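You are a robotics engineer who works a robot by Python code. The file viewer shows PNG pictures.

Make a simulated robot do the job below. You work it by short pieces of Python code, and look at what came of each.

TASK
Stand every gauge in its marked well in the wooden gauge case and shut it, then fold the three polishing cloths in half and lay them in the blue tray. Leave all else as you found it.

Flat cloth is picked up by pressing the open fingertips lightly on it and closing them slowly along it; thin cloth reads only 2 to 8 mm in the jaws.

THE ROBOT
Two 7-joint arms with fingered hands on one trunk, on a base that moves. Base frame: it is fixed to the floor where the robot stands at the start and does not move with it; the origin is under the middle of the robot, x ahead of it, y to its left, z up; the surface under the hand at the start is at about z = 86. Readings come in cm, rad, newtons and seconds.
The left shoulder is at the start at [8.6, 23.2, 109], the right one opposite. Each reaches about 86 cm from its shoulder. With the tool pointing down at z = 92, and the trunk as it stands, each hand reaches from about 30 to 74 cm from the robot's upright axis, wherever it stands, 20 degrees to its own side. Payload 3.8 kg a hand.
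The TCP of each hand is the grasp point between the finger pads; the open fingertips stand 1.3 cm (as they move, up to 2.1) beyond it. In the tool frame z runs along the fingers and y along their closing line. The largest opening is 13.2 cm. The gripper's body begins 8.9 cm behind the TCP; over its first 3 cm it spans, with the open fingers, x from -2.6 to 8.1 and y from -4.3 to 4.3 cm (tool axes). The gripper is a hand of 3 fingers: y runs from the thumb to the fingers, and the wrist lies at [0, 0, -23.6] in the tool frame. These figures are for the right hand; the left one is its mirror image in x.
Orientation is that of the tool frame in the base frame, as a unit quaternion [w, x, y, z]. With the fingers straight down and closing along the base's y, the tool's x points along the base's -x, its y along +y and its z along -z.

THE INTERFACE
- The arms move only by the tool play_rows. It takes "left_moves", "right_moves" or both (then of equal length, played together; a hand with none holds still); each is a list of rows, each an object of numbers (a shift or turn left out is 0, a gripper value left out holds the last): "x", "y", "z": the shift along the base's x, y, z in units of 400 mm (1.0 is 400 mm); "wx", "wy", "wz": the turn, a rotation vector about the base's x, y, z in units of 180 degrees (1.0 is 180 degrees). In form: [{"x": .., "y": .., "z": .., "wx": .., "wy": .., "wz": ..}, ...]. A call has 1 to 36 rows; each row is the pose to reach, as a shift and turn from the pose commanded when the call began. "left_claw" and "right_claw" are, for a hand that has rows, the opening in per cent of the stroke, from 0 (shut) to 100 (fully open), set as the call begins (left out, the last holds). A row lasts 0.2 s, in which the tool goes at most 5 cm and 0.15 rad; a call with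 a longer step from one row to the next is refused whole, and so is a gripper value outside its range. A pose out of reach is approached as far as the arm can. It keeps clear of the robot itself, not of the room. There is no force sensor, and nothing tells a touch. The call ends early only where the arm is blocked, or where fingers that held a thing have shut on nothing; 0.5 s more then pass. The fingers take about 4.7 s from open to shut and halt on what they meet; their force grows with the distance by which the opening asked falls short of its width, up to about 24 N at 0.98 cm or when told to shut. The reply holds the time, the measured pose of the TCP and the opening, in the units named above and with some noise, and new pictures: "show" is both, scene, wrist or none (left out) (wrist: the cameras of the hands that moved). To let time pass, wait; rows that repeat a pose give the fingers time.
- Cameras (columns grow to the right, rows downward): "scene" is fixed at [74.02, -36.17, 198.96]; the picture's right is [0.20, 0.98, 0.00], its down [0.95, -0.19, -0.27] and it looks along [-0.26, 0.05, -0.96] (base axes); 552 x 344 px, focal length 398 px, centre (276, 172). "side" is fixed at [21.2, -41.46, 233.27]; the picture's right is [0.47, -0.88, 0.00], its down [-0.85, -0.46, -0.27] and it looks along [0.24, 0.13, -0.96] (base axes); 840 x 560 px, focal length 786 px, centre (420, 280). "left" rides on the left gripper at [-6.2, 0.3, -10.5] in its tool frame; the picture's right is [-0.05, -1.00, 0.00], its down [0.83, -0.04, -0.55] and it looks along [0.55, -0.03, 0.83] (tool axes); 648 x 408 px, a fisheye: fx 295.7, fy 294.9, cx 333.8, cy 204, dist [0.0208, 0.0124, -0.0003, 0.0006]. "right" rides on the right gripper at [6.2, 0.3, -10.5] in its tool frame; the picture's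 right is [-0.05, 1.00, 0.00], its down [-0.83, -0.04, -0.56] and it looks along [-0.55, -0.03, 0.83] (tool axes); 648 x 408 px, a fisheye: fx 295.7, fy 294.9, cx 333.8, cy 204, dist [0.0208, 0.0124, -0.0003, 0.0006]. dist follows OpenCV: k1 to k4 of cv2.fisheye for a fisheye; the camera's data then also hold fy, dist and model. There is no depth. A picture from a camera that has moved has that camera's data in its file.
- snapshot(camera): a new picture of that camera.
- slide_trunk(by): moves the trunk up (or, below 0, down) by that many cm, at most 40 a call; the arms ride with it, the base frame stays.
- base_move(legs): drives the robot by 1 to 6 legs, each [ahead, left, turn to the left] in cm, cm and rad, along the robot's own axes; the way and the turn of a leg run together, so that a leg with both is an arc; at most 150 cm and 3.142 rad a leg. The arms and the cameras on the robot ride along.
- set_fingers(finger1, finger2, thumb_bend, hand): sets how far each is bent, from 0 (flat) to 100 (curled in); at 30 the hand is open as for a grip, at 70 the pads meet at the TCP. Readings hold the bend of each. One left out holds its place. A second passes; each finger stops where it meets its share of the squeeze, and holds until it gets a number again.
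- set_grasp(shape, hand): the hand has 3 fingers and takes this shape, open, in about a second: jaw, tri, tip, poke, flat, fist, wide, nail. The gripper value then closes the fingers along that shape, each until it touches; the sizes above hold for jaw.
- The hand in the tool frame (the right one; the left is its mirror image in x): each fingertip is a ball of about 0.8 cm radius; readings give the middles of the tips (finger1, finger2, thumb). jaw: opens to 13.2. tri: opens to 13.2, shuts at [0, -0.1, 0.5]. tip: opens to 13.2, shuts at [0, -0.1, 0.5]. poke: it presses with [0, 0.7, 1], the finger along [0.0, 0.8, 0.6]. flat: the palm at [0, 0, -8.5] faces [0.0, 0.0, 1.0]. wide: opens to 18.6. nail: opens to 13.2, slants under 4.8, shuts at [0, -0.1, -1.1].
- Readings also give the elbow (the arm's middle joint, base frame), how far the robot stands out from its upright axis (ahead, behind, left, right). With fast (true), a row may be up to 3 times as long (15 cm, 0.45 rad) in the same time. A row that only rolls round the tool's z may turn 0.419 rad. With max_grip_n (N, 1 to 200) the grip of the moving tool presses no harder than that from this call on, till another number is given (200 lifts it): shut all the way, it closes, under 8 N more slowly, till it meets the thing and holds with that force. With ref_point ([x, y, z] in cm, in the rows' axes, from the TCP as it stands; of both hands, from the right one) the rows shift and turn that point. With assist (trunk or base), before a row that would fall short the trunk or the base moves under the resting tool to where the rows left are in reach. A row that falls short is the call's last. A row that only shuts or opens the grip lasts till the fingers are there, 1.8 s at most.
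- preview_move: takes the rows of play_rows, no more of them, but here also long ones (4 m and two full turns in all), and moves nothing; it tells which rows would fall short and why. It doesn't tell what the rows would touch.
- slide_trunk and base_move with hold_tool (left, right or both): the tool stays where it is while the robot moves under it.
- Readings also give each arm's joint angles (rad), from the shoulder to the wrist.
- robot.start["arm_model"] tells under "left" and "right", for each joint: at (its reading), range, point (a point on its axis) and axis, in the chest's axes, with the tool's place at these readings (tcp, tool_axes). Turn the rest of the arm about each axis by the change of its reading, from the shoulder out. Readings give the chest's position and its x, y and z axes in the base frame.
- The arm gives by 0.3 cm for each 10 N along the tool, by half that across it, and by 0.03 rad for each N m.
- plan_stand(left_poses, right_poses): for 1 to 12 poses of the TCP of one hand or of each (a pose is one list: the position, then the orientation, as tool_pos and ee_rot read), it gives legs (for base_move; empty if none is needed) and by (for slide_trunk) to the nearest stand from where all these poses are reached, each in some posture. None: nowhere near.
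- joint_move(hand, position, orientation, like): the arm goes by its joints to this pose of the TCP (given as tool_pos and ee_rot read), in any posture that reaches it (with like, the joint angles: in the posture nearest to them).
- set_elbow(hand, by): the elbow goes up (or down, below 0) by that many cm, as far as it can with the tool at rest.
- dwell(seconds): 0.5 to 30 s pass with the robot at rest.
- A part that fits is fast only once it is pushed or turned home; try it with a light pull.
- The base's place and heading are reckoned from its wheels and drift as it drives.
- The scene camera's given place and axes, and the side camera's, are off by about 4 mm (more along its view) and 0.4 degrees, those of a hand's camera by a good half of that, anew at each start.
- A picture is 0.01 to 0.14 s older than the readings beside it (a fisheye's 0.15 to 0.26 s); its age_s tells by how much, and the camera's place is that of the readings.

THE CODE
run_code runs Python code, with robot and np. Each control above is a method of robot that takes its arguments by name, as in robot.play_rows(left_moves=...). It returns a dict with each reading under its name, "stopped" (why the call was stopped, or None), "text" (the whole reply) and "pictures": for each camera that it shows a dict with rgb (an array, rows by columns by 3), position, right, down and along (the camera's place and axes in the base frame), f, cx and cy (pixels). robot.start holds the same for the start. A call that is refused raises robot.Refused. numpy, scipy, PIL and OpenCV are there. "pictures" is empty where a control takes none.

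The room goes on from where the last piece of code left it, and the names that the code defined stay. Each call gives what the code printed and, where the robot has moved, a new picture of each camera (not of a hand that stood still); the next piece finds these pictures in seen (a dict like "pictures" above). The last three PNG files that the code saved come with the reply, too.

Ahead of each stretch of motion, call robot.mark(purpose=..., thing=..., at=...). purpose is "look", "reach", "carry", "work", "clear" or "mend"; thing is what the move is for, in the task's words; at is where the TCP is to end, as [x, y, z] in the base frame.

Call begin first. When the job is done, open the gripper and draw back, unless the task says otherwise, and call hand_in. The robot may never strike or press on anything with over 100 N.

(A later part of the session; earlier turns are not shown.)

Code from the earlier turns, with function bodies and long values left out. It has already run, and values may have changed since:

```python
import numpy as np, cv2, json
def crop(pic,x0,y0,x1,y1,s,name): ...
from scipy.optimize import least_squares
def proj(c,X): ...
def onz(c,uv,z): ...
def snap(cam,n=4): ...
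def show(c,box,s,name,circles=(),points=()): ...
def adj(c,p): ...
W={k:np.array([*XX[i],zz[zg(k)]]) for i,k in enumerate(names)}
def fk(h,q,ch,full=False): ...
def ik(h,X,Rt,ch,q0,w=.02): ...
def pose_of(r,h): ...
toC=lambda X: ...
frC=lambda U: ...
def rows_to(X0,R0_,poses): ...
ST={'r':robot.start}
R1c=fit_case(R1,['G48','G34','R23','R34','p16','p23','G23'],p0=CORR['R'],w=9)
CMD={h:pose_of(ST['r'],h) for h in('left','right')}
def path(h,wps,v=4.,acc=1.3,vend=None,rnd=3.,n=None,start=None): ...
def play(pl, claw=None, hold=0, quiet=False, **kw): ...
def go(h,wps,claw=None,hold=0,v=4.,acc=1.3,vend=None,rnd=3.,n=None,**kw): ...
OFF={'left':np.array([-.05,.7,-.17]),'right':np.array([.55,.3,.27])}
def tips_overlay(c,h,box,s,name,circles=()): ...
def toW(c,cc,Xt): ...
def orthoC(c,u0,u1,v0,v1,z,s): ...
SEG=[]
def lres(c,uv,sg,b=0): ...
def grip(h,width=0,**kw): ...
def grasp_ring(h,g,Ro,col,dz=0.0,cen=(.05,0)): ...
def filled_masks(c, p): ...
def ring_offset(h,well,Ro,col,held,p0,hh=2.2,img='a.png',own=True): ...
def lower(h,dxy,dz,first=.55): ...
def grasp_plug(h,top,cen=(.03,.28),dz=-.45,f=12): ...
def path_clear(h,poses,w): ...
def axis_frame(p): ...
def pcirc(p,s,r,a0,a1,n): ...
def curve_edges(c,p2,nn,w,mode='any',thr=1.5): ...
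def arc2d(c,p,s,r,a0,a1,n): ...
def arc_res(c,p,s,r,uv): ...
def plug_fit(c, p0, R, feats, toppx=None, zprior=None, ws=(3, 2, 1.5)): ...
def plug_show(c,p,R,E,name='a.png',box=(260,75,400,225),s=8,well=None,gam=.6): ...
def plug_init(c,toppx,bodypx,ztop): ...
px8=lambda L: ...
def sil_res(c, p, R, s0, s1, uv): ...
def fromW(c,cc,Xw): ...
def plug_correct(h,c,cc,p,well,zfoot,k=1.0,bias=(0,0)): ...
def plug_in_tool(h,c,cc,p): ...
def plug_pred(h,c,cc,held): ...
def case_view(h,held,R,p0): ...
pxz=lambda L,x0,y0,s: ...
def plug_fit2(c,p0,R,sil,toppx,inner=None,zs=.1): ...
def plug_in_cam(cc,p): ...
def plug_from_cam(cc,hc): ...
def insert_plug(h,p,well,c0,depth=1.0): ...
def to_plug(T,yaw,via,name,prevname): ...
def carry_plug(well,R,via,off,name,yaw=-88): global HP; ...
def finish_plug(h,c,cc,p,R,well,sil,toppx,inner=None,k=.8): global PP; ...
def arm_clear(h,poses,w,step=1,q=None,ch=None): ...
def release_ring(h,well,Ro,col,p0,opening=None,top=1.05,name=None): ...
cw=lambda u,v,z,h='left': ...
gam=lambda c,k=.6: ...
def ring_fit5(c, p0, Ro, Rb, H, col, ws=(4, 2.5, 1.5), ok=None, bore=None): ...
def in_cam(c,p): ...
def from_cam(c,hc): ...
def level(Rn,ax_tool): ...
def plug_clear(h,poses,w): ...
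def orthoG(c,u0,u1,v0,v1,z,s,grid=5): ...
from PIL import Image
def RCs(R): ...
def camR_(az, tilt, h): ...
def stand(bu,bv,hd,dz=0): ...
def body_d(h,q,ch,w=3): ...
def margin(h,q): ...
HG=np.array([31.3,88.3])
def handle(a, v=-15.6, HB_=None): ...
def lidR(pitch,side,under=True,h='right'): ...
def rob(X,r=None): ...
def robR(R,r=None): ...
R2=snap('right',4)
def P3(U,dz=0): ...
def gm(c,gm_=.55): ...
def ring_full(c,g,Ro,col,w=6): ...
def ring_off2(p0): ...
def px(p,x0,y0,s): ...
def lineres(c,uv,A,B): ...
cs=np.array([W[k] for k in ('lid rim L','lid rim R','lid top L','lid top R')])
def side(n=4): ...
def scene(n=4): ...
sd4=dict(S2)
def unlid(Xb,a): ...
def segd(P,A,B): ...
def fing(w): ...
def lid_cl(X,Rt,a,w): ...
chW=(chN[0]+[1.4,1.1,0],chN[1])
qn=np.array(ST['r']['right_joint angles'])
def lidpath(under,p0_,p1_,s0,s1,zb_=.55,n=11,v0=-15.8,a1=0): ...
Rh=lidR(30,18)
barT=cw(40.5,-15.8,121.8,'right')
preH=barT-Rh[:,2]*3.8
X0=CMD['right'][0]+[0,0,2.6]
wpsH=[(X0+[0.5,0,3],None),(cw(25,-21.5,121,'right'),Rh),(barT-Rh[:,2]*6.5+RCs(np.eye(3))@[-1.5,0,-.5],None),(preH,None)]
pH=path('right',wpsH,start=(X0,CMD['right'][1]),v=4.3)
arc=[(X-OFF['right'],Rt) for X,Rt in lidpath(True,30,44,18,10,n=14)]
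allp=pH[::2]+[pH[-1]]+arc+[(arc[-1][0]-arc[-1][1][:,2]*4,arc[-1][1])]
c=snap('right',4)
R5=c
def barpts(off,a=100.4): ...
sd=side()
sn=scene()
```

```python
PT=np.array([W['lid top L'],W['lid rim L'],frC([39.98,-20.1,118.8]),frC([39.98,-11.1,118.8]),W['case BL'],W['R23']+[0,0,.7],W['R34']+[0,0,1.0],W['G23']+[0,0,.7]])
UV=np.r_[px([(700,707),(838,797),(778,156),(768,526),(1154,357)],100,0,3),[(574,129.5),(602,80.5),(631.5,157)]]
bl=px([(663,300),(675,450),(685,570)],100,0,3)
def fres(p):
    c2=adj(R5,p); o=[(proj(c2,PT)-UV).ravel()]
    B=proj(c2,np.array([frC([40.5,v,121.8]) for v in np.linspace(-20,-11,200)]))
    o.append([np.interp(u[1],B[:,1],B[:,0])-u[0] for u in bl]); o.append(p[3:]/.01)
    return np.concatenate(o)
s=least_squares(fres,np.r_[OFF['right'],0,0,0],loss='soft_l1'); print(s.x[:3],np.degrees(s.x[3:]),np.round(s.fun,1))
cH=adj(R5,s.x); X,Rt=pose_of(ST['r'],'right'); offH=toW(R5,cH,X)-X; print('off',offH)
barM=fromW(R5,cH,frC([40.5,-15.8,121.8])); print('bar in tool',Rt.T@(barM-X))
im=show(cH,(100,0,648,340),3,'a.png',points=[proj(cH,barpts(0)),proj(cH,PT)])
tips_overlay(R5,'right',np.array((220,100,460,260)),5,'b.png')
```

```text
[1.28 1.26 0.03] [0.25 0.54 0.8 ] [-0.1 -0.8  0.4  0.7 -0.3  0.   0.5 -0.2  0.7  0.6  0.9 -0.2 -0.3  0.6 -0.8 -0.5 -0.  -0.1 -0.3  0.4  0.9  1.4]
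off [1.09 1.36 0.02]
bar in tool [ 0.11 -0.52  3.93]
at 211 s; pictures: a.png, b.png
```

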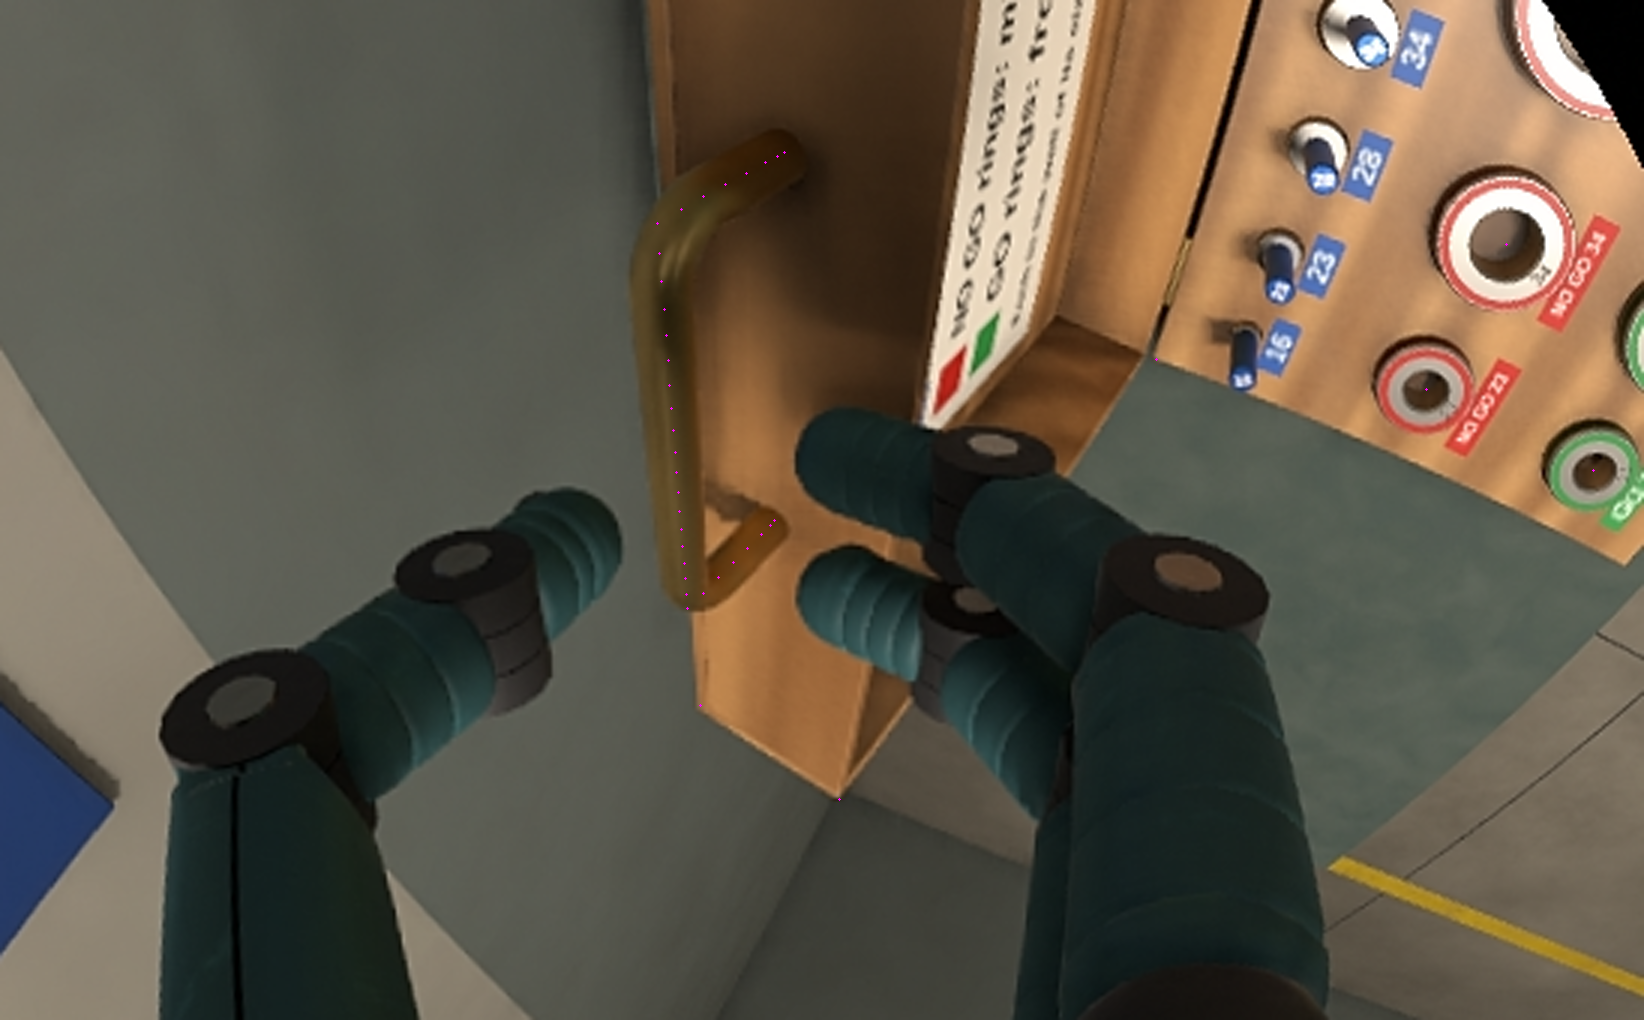

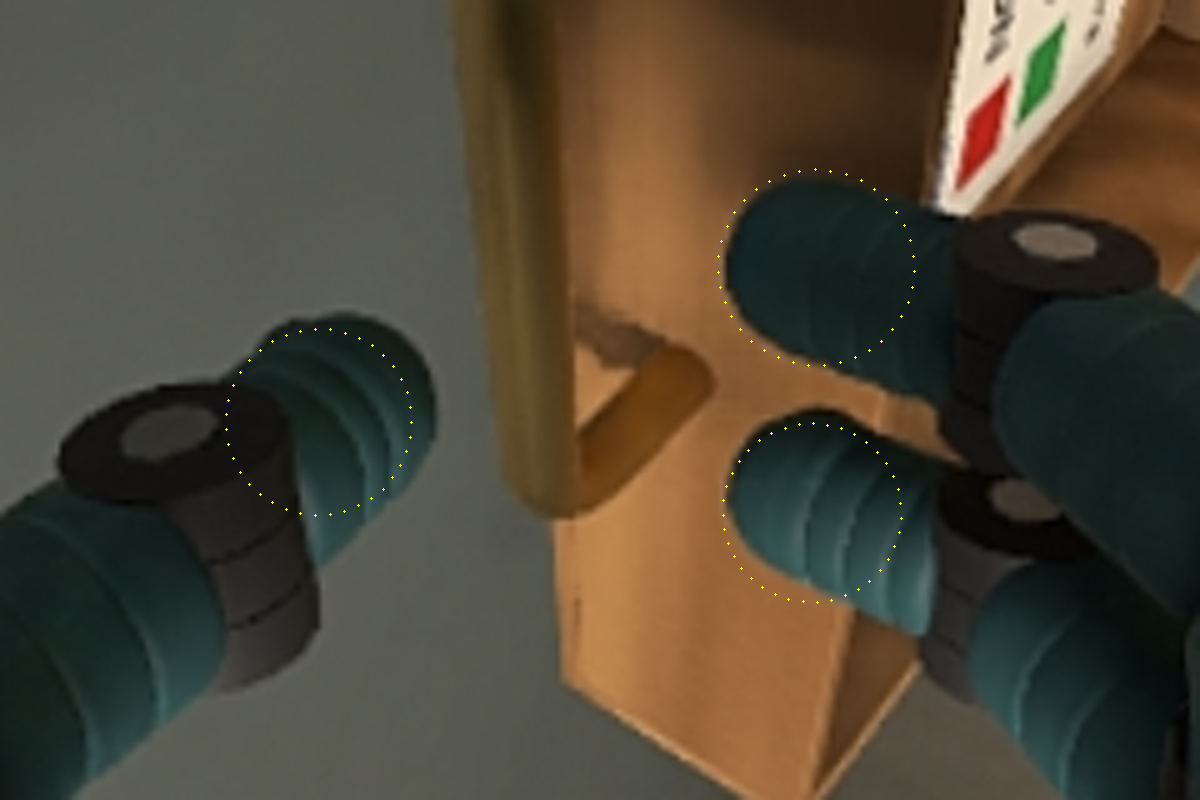

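```python
Xm,Rm=pose_of(ST['r'],'right'); Rc=CMD['right'][1]
T1=barM-Rc@np.array([.05,.3,-.25]); T2=barM-Rc@np.array([.05,.15,-.55])
go('right',[(T1-Rc[:,2]*2.2,None),(T1,None)],claw=2.0,v=1.6,rnd=1.,quiet=True)
go('right',[(T2,None)],claw=0,n=1,hold=3,max_grip_n=15)
c=snap('right',3); X,Rt=pose_of(ST['r'],'right'); print(Rt.T@(barM-X),ST['r']['right_bend'])
show(adj(c,s.x),(160,40,520,320),3,'a.png',points=[proj(adj(c,s.x),barpts(0))])
```

```text
t=213.7 stop=None base=[1.03, -74.54, 0.795] chest=[3.66, -71.75, 107.38]
 right pos [69.75, -42.17, 121.36] w 0.00 q [2.51, 0.91, -1.36, 0.79, -1.74, 1.64, 1.16] elb [48.0, -72.2, 125.6]
  err [ 0.05  0.02 -0.07] [-0.24  0.15  0.19] tips [[1.21, 0.27, 0.37], [-1.22, 0.51, 0.49], [0.02, -0.28, 0.26]]
[ 0.05  0.16 -0.64] [72.0, 71.0, 71.0]
at 214 s; pictures: scene, right, side, a.png
```

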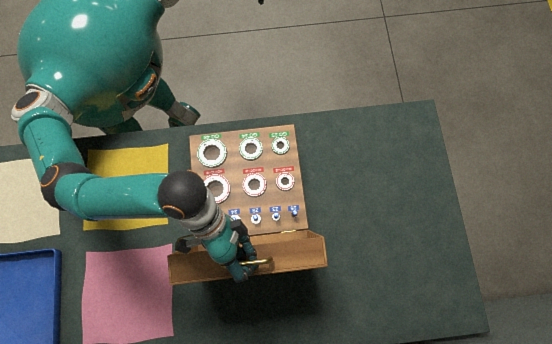

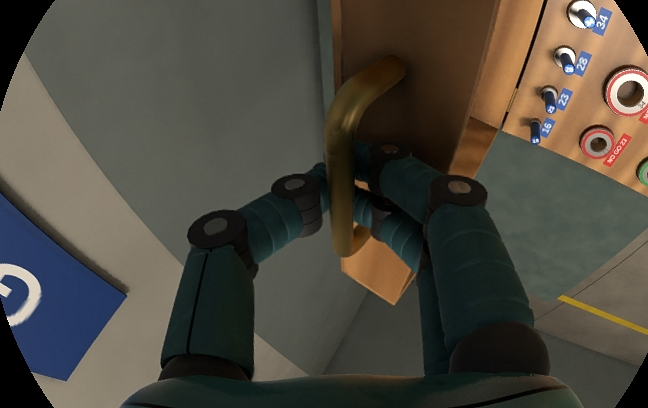

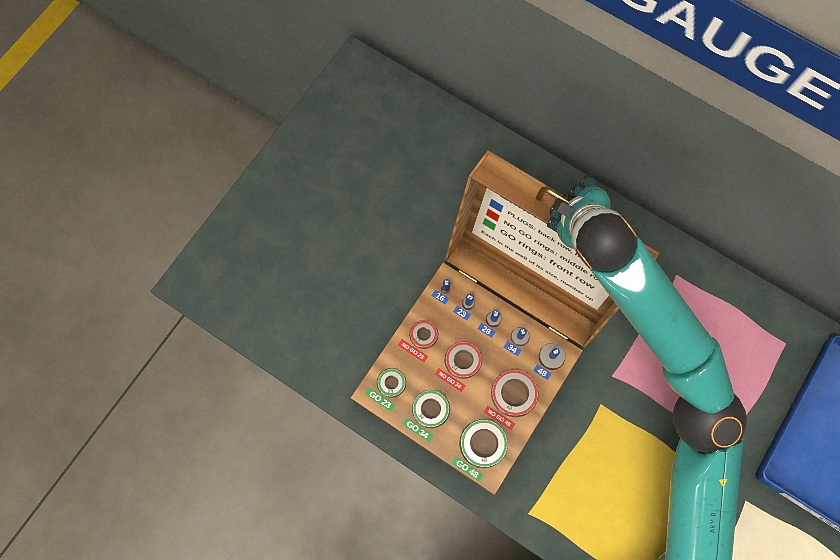

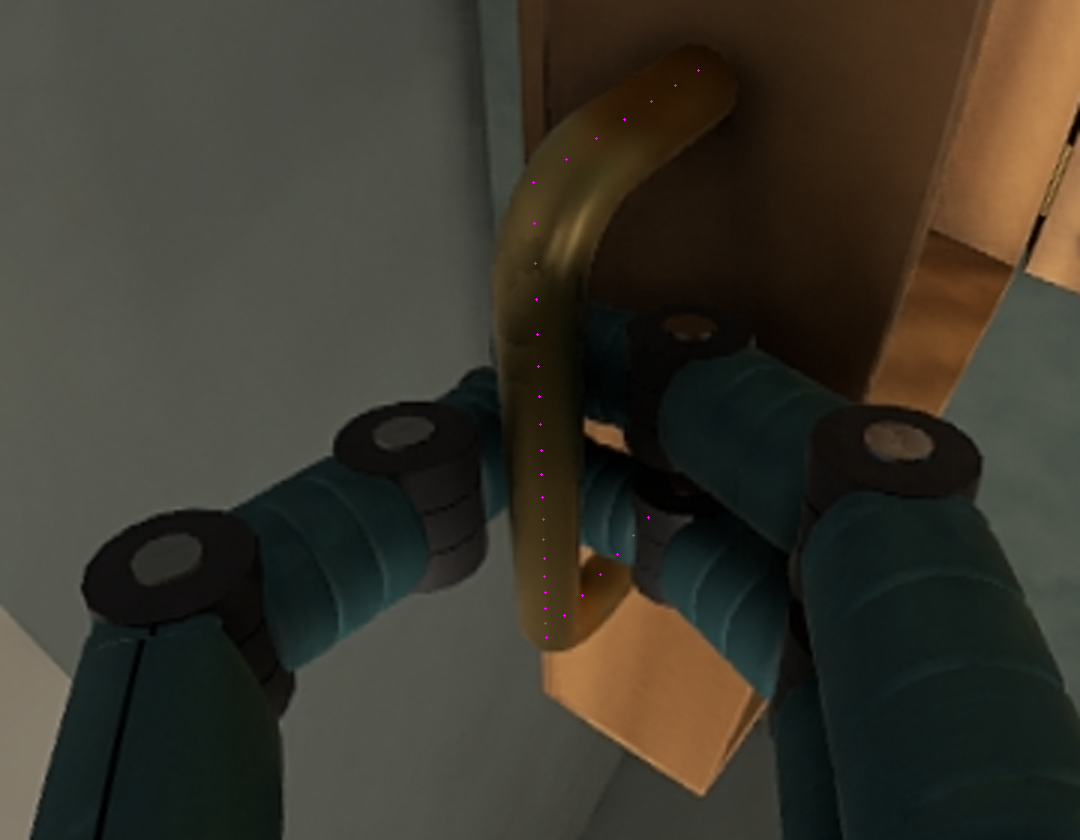

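```python
off1=np.array([1.25,.9,0.])
def arcpose(a,bt=(.05,.12,-.82)):
    f=(100.4-a)/100.4; Rt=lidR(30+14*f,18-8*f); return frC(handle(a,-15.8))-(offH*(1-f)+off1*f)-Rt@np.array(bt),Rt
wps=[arcpose(a) for a in np.linspace(98,13,40)]
pL=path('right',wps,v=2.8,acc=.6,rnd=1.); print(len(pL),CMD['right'][0],arcpose(100.4)[0])
print(robot.preview_move(right_moves=rows_to(*CMD['right'],pL))['text'][:100])
robot.mark(purpose='work',thing='lid of the gauge case',at=[float(a) for a in arcpose(0)[0]])
play({'right':pL},hold=1)
c=snap('right',3); p1=np.r_[off1+[.15,-.05,0],s.x[3:]]
show(adj(c,p1),(100,0,600,340),2,'a.png',points=[proj(adj(c,p1),barpts(0,13))])
```

```text
23 [ 69.7  -42.19 121.43] [ 69.76 -42.07 121.17]
every row is in reach
right fingertips at the last pose, as now bent (base frame): [[27.8, -39.3, 97
t=218.7 stop=None base=[1.04, -74.54, 0.795] chest=[3.77, -71.73, 107.43]
 right pos [28.21, -38.3, 98.53] w 0.00 q [2.58, 0.33, -1.6, 1.7, -1.57, 1.8, 2.62] elb [34.79, -58.81, 124.32]
  err [ 0.56 -0.08  0.03] [-0.14 -0.11 -0.19] tips [[1.19, 0.21, 0.35], [-1.2, 0.4, 0.58], [-0.05, -0.23, 0.32]]
at 219 s; pictures: scene, right, side, a.png
```

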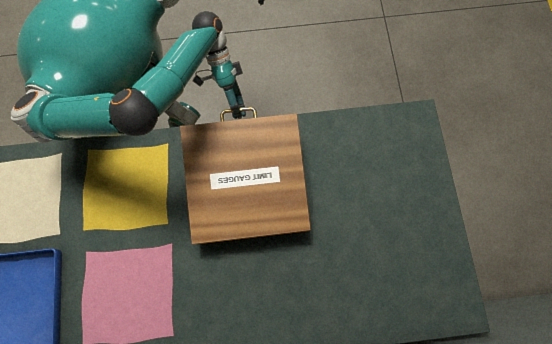

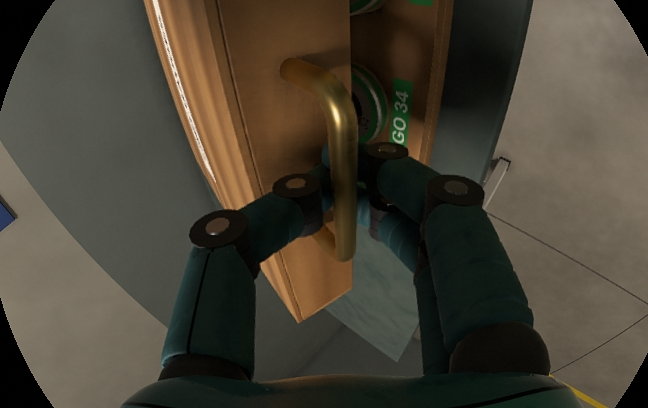

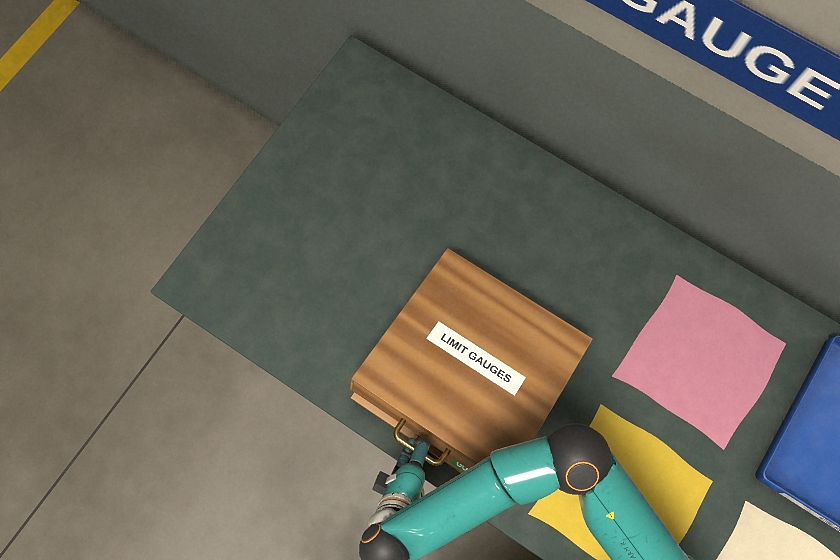

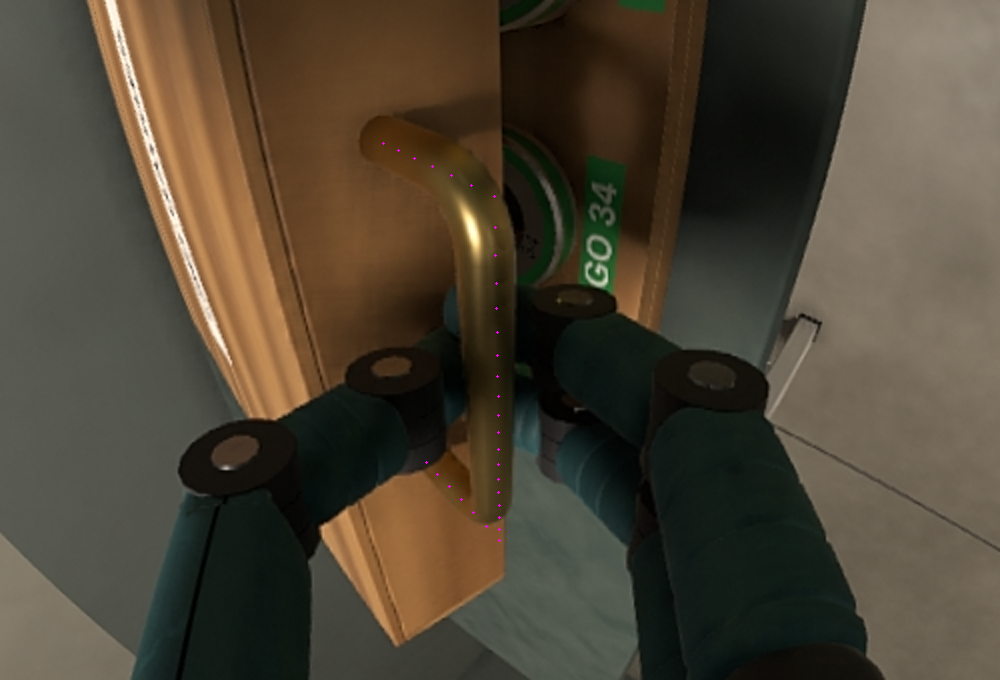

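```python
R6=c; sd=side(5)
def lidpt(u,v,z,a):  # open-lid case coords -> at angle a
    return frC(handle(a,v,np.array([u,z])-HG))
UV=px([(378,140),(400,645),(504,577)],100,0,2); bl=px([(485,280),(488,380),(490,490)],100,0,2)
lab=[sg for sg in SEG if sg[3].startswith('G34')]
print([(sg[3],sg[0],sg[1]) for sg in lab])
a_=np.hstack([orthoC(sd4,-6,8,-10,4,88.2,40),orthoC(sd,-6,8,-10,4,88.2,40)]); Image.fromarray(a_).save('b.png')
crop(gm(R6,.7),320,0,500,200,6,'a.png')
```

```text
[('G340', array([  2.67, -10.51]), array([  2.67, -16.51])), ('G341', array([  2.67, -16.51]), array([  1.17, -16.51])), ('G342', array([  1.17, -16.51]), array([  1.17, -10.51])), ('G343', array([  1.17, -10.51]), array([  2.67, -10.51]))]
at 219 s; pictures: b.png, a.png
```

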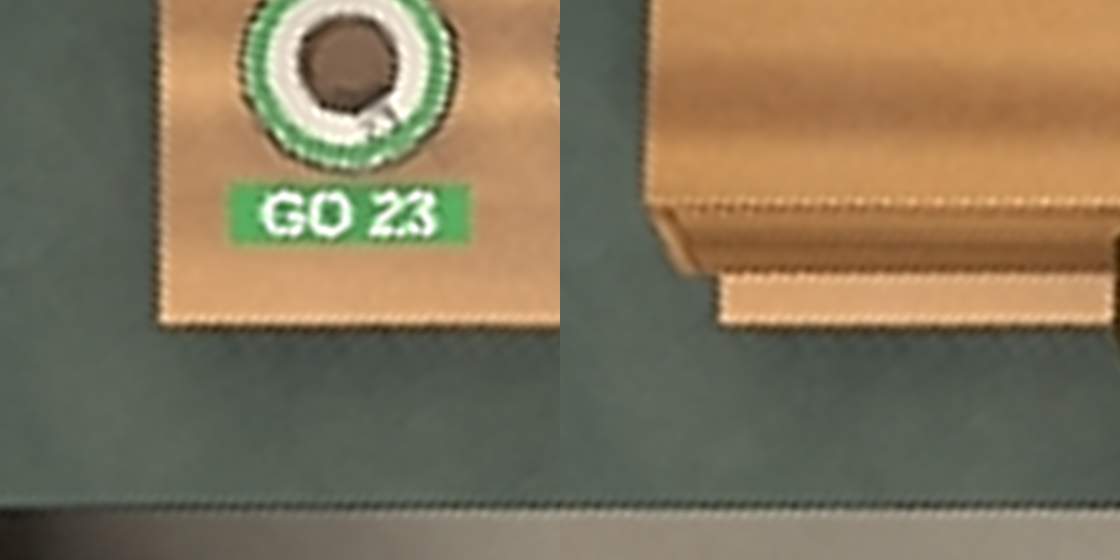

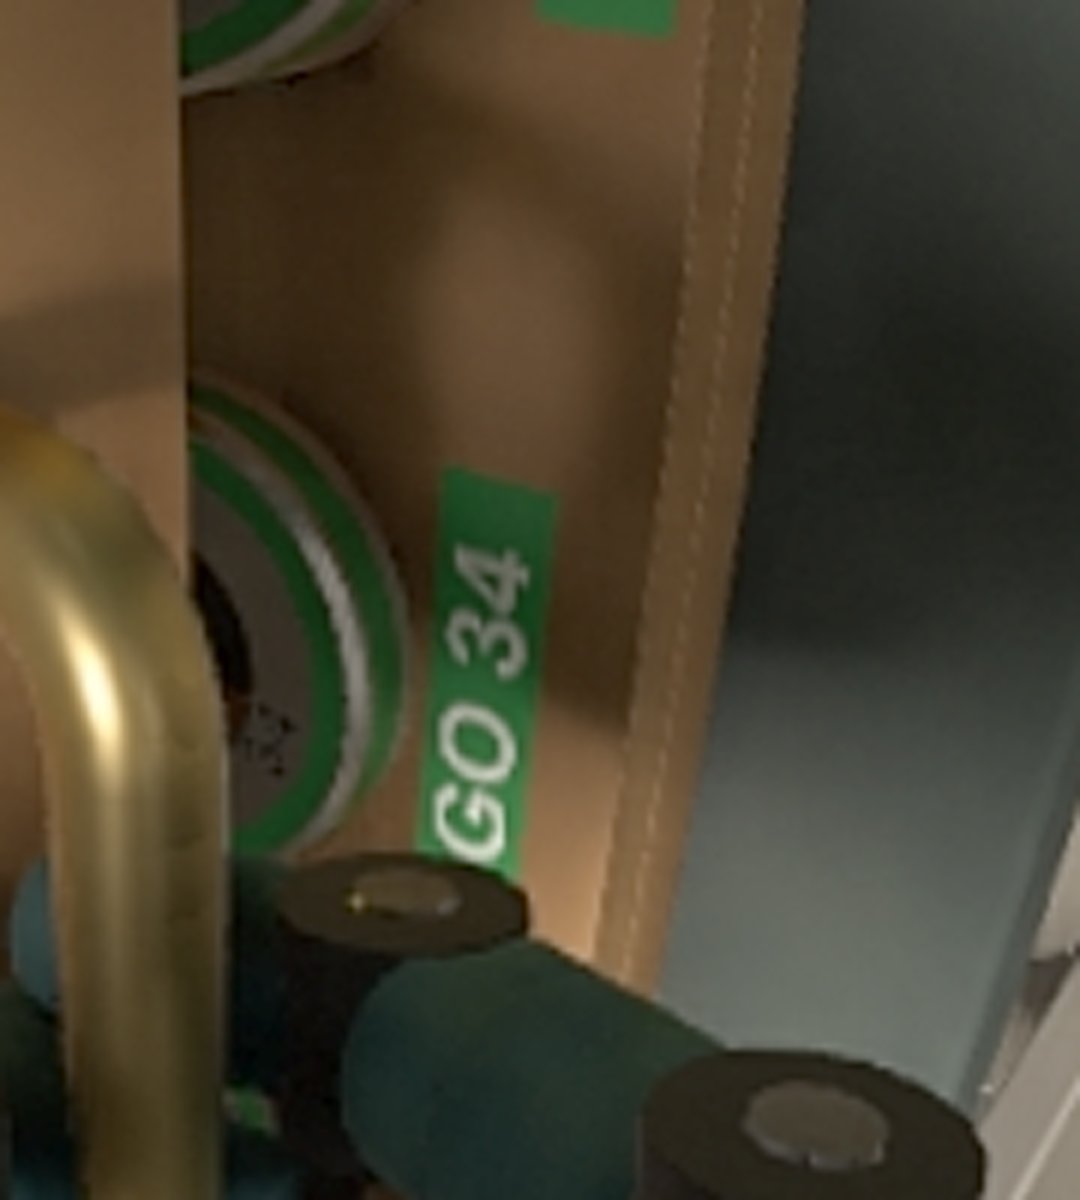

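```python
l48=[sg for sg in SEG if sg[3]=='G483'][0]; print(l48[:2])
LP=P3(np.array([(2.67,-16.51),(2.67-1.5,-16.51),l48[1],l48[0]])); LU=px([(442,465),(558,495),(535,20),(672,38)],320,0,6); eu=px([(708,100),(665,500),(600,940)],320,0,6)
def onl(c2,pts,uv):
    B=proj(c2,pts); o=np.argsort(B[:,1]); return [np.interp(u[1],B[o,1],B[o,0])-u[0] for u in uv]
vs=np.linspace(-26,-4,200)
def fres(p):
    c2=adj(R6,p[:6]); a=p[6]; rad=frC([p[7],0,0])-frC([0,0,0])
    o=[(proj(c2,LP)-LU).ravel(),onl(c2,P3(np.c_[0*vs,vs]),eu)]
    Lp=np.array([lidpt(39.98,-20.1,118.8,a),lidpt(42.71,-.16,118.05,a),lidpt(36.98,-.1,119.17,a)])+rad
    o+=[(proj(c2,Lp)-UV).ravel(),onl(c2,frC(np.array([handle(a,v) for v in vs]))+rad,bl),(p[3:6]-np.radians([.2,.45,.6]))/.005]
    return np.concatenate(o)
s6=least_squares(fres,np.r_[p1,13,0],loss='soft_l1'); print(s6.x[:3],np.degrees(s6.x[3:6]),s6.x[6:],np.round(s6.fun,1))
c6=adj(R6,s6.x[:6]); X,Rt=pose_of(ST['r'],'right'); off6=toW(R6,c6,X)-X; print('off',off6)
barW=frC(handle(s6.x[6],-15.8)+[s6.x[7],0,0]); print('bar in tool',Rt.T@(fromW(R6,c6,barW)-X))
```

```text
[array([  0.32, -21.79]), array([  1.82, -21.79])]
[0.91 0.81 0.12] [0.22 0.53 0.38] [12.46  0.28] [ 0.5  0.5  0.5  1.   0.5 -1.   0.6 -0.8 -1.2 -0.9 -0.5  2.1  0.4 -2.5  0.4  0.4 -0.7 -0.7 -0.3  0.5  0.1  0.3 -0.8]
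off [0.8  0.89 0.08]
bar in tool [-0.03  0.37 -0.45]
at 219 s; pictures: none, as the robot has not moved
```

```python
def arc2(a,bt):
    f=(100.4-a)/100.4; Rt=lidR(30+14*f,18-8*f); return frC(handle(a,-15.8)+[s6.x[7],0,0])-off6-Rt@np.array(bt),Rt
print(CMD['right'][0],X,arc2(12.46,(0,.45,-.6))[0])
pl=[arc2(a,(0,.45,-.6)) for a in (11.3,9,6.5,4.3,2.6,1.4,.6,.1)]+[arc2(0,(0,.3,-.62)),arc2(0,(0,.1,-.65))]
play({'right':pl},hold=1)
c=snap('right',3); R7=c
show(gm(adj(c,s6.x[:6]),.75),(100,0,600,340),3,'a.png',points=[proj(adj(c,s6.x[:6]),barpts(frC([0,0,0])-frC([s6.x[7],0,0]),0))])
```

```text
[ 27.65 -38.22  98.5 ] [ 28.21 -38.3   98.53] [ 28.37 -38.26  98.48]
t=221.0 stop=None base=[1.04, -74.54, 0.795] chest=[3.69, -71.78, 107.43]
 right pos [26.89, -38.18, 91.15] w 0.00 q [2.49, 0.2, -1.69, 1.68, -1.64, 1.77, 2.74] elb [33.08, -56.0, 120.0]
  err [ 0.19 -0.06  0.32] [ 0.13  0.03 -0.3 ] tips [[1.19, 0.21, 0.35], [-1.25, 0.34, 0.52], [-0.05, -0.23, 0.32]]
at 221 s; pictures: scene, right, side, a.png
```

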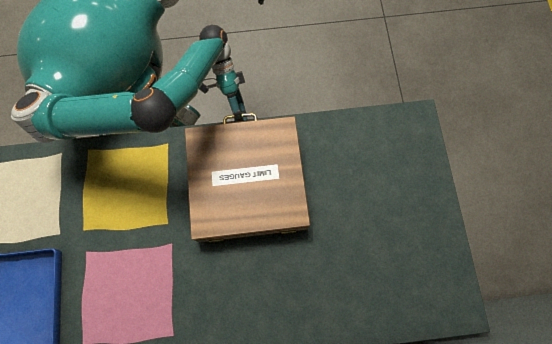

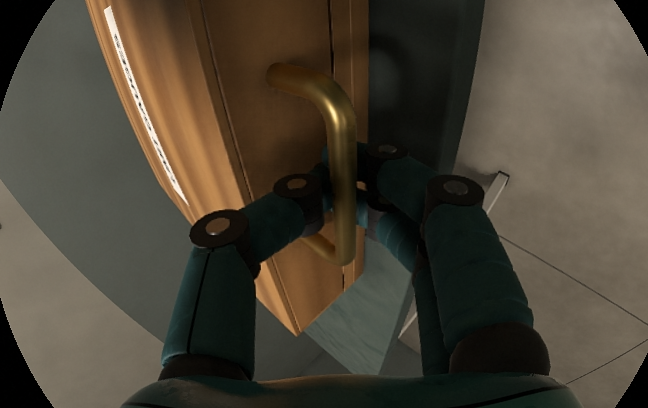

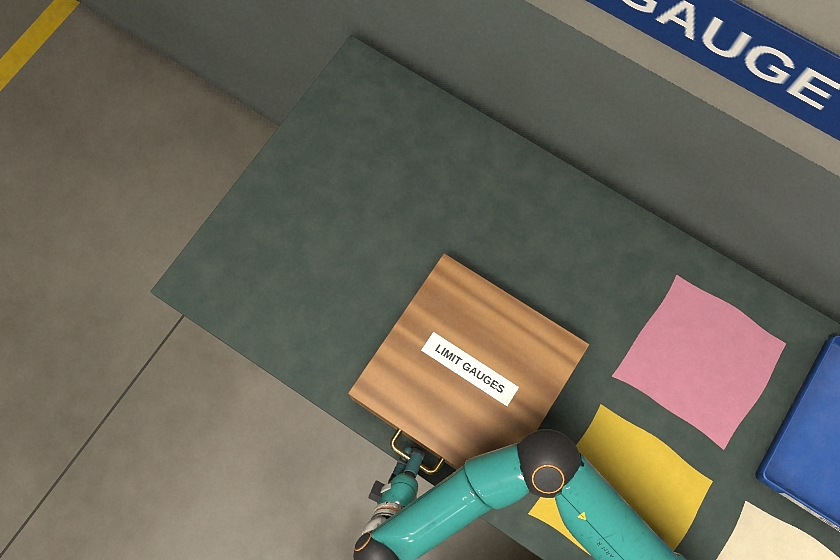

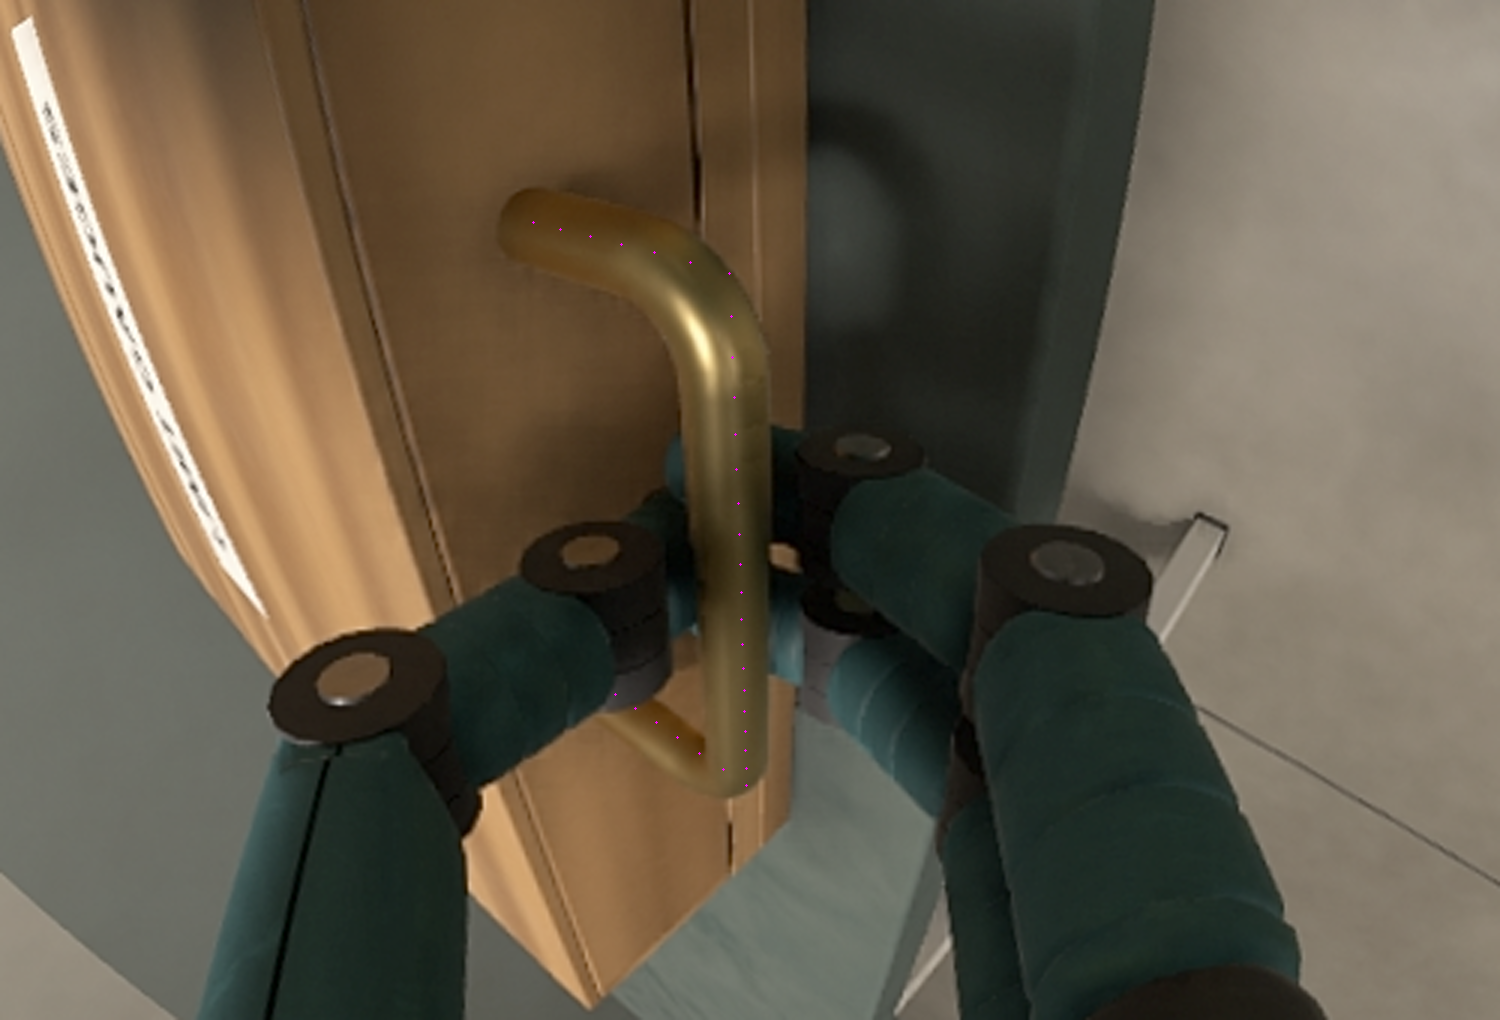

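```python
crop(R2,0,130,280,350,5,'a.png')
print(R1c['position'],R2['position'])
crop(R1c,0,130,260,408,4,'b.png')
Image.fromarray(orthoG(sd4,-6,66,-100,-30,85.45,12)).save('c.png')
```

```text
[ 32.08 -63.24 113.49] [-10.61 -59.45 113.96]
at 221 s; pictures: a.png, b.png, c.png
```

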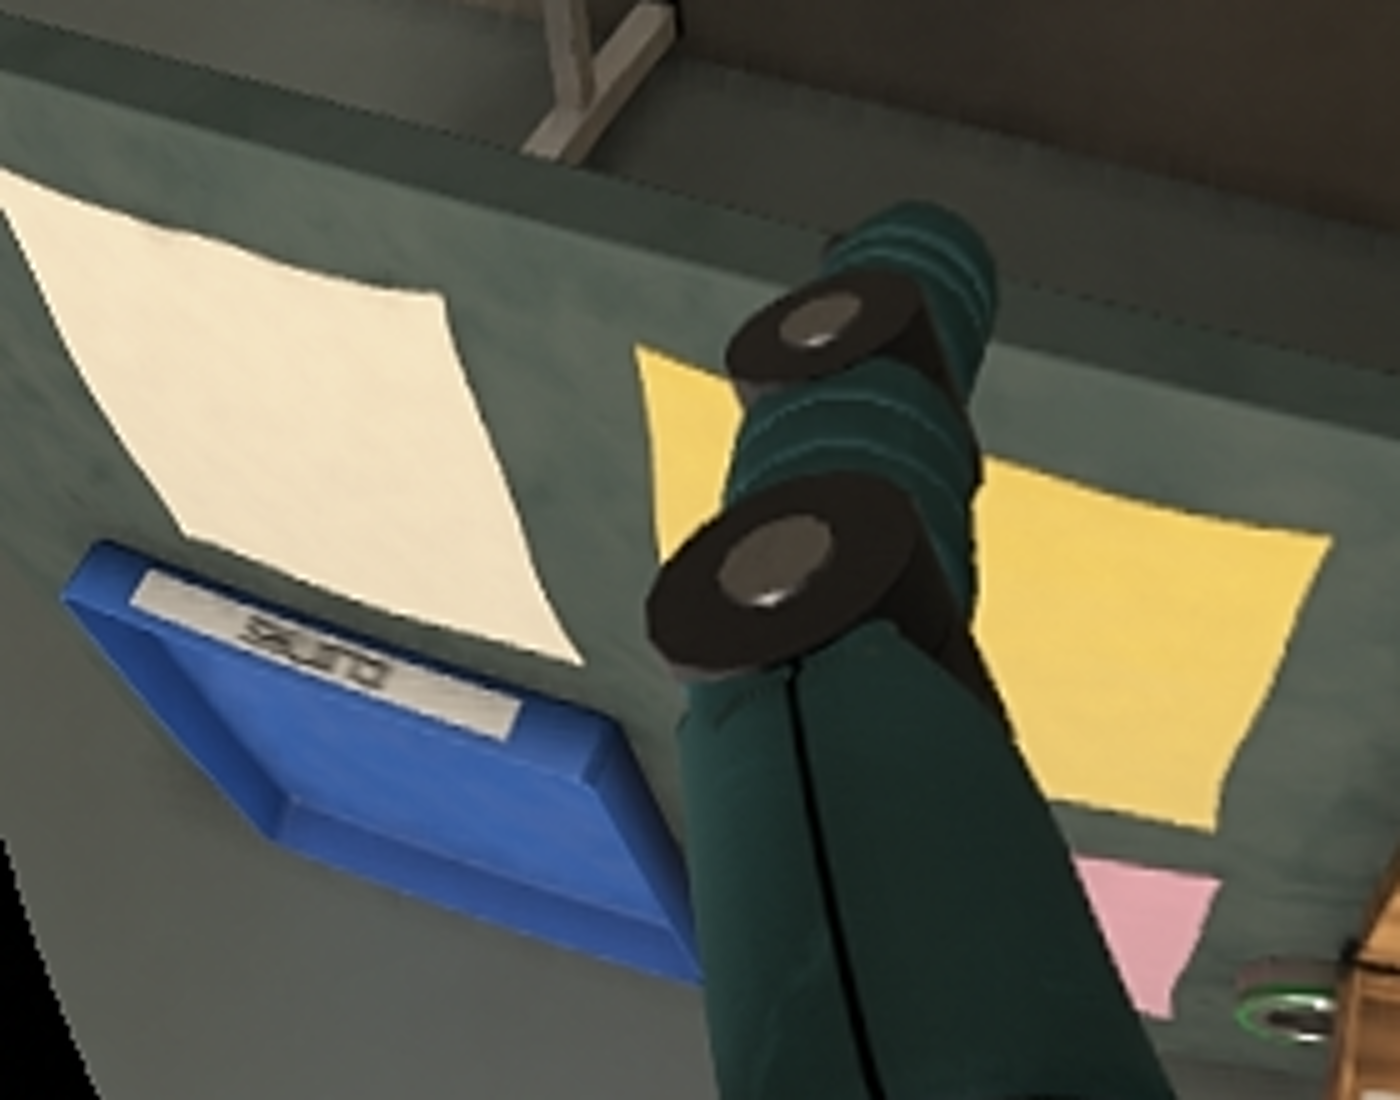

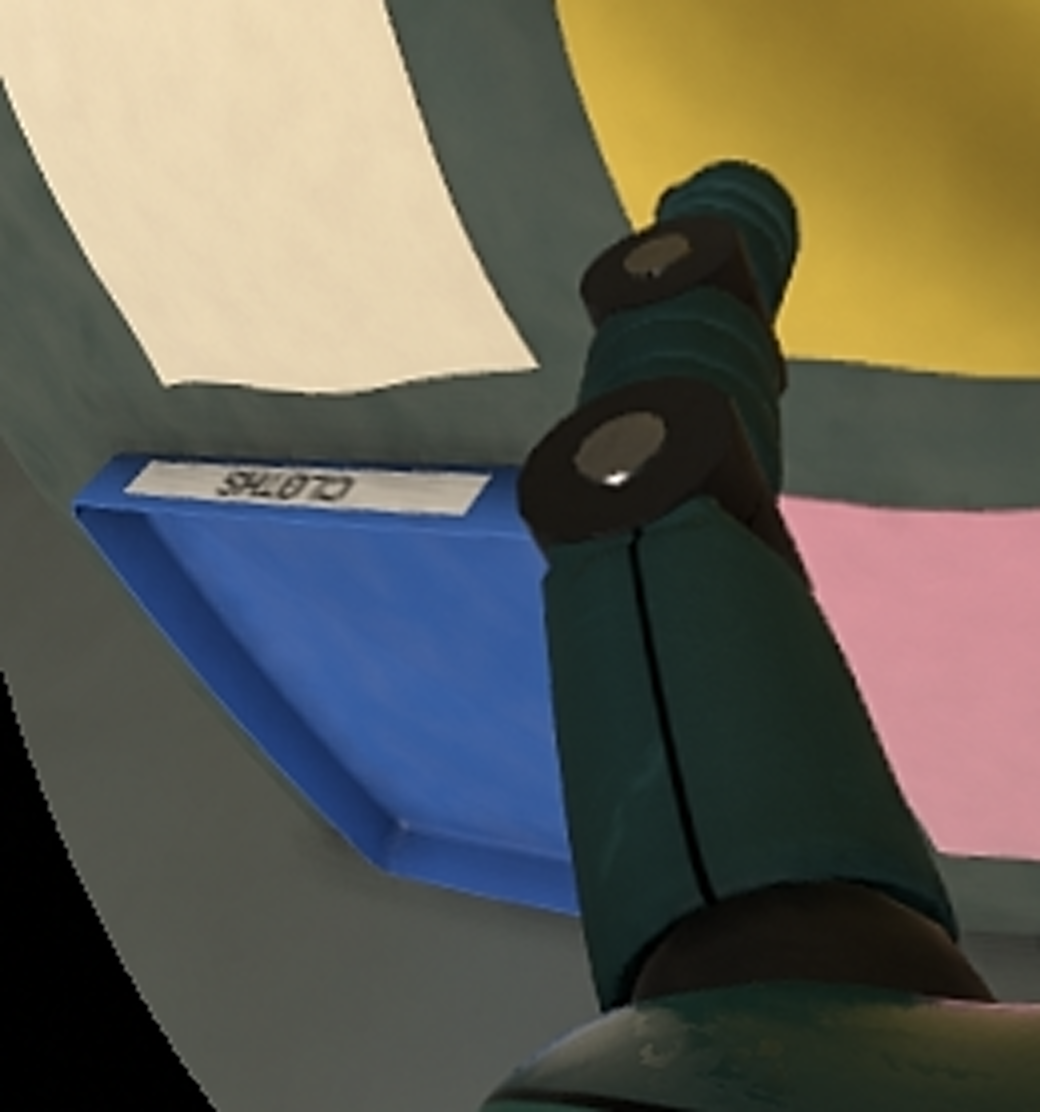

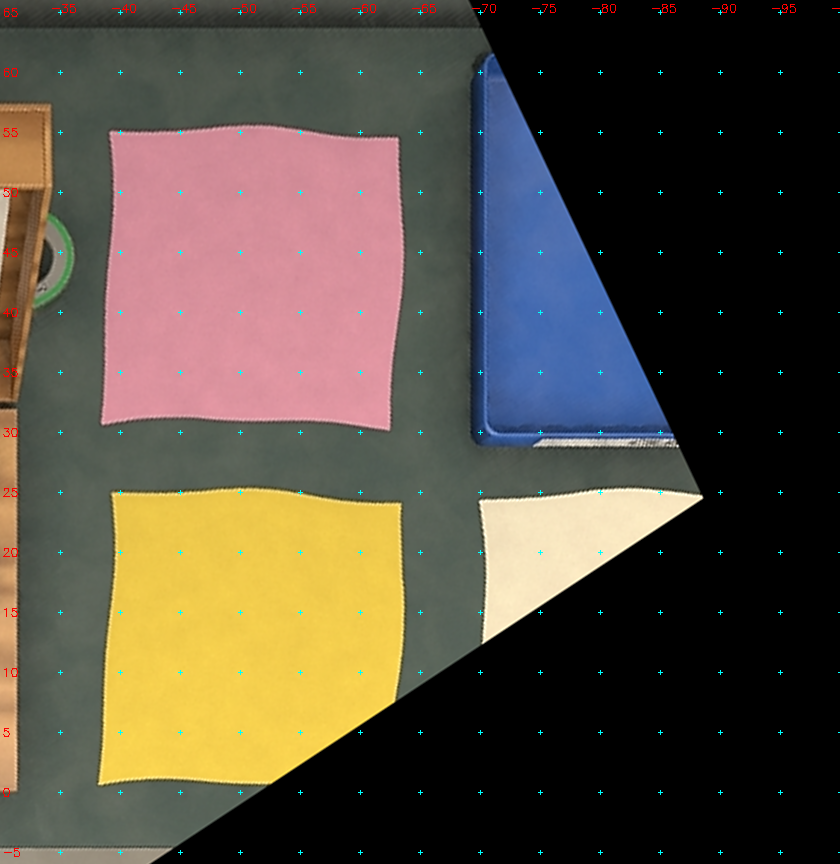

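```python
known=np.array([frC([0.6,-38.2,85.45]),frC([25,-39.3,85.45]),frC([-.3,-62.2,85.45]),frC([30.6,-38.5,85.45]),frC([55,-39.1,85.45]),frC([0,-69.9,85.45]),frC([24.4,-69.8,85.45]),W['case FR'],W['case FL']])
ku=np.r_[px([(1335,538),(1215,832),(636,344),(1223,879),(1170,1020),(442,294),(586,667)],0,130,5),[(307.5,250),(456,276)]]
s2=least_squares(lambda p:np.r_[(proj(adj(R2,p),known)-ku).ravel(),p[3:]/.01],np.r_[.5,.3,.2,0,0,0],loss='soft_l1'); print(s2.x[:3],np.degrees(s2.x[3:]),np.round(s2.fun,1))
R2c=adj(R2,s2.x)
def tri2(a_,b_):
    q=least_squares(lambda X:np.r_[proj(R2c,X)[0]-px(a_,0,130,5),proj(R1c,X)[0]-px(b_,0,130,4)],frC([40,-90,87])); return np.round(toC(q.x),1),np.round(q.fun,1)
for nm,a_,b_ in (('near-right rim',(62,596),(74,510)),('far-right rim',(272,840),(384,872)),('near-right foot',(100,541),(116,455)),('far-right floor',(295,802),(402,824)),('cream far right',(186,535),(166,386)),('cream far left',(586,667),(540,367))):
    print(nm,*tri2(a_,b_))
print('near-left rim',toC(onz(R2c,px((588,783),0,130,5),89.3)),'foot',toC(onz(R2c,px((612,717),0,130,5),85.4)))
Image.fromarray(np.hstack([orthoG(R2c,-8,66,-108,-60,85.45,12),orthoG(R1c,-8,66,-108,-60,85.45,12)])).save('a.png')
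```

```text
[ 0.49 -0.94  1.42] [1.32 0.29 0.2 ] [-0.9 -3.7  0.2 -1.3  0.1 -0.7 -0.5 -0.7  0.6  0.2  0.6  0.5 -0.3  1.2  0.2  3.4  0.4  0.8  2.3  0.5  0.3]
near-right rim [  30.1 -104.2   88.4] [-1.7  1.5  1.4 -1.1]
far-right rim [  62.6 -105.5   87.7] [-1.8  2.   1.4 -1.5]
near-right foot [  29.3 -103.3   85. ] [-1.8  1.4  1.5 -1.1]
far-right floor [  60.3 -103.6   85. ] [-1.7  1.7  1.3 -1.3]
cream far right [ 25.3 -94.8  84.8] [-1.6  1.1  1.2 -0.8]
cream far left [ 24.5 -70.   85.2] [-0.8  0.4  0.5 -0.3]
near-left rim [ 27.69 -68.95  89.3 ] foot [ 28.39 -69.31  85.4 ]
at 221 s; pictures: a.png
```

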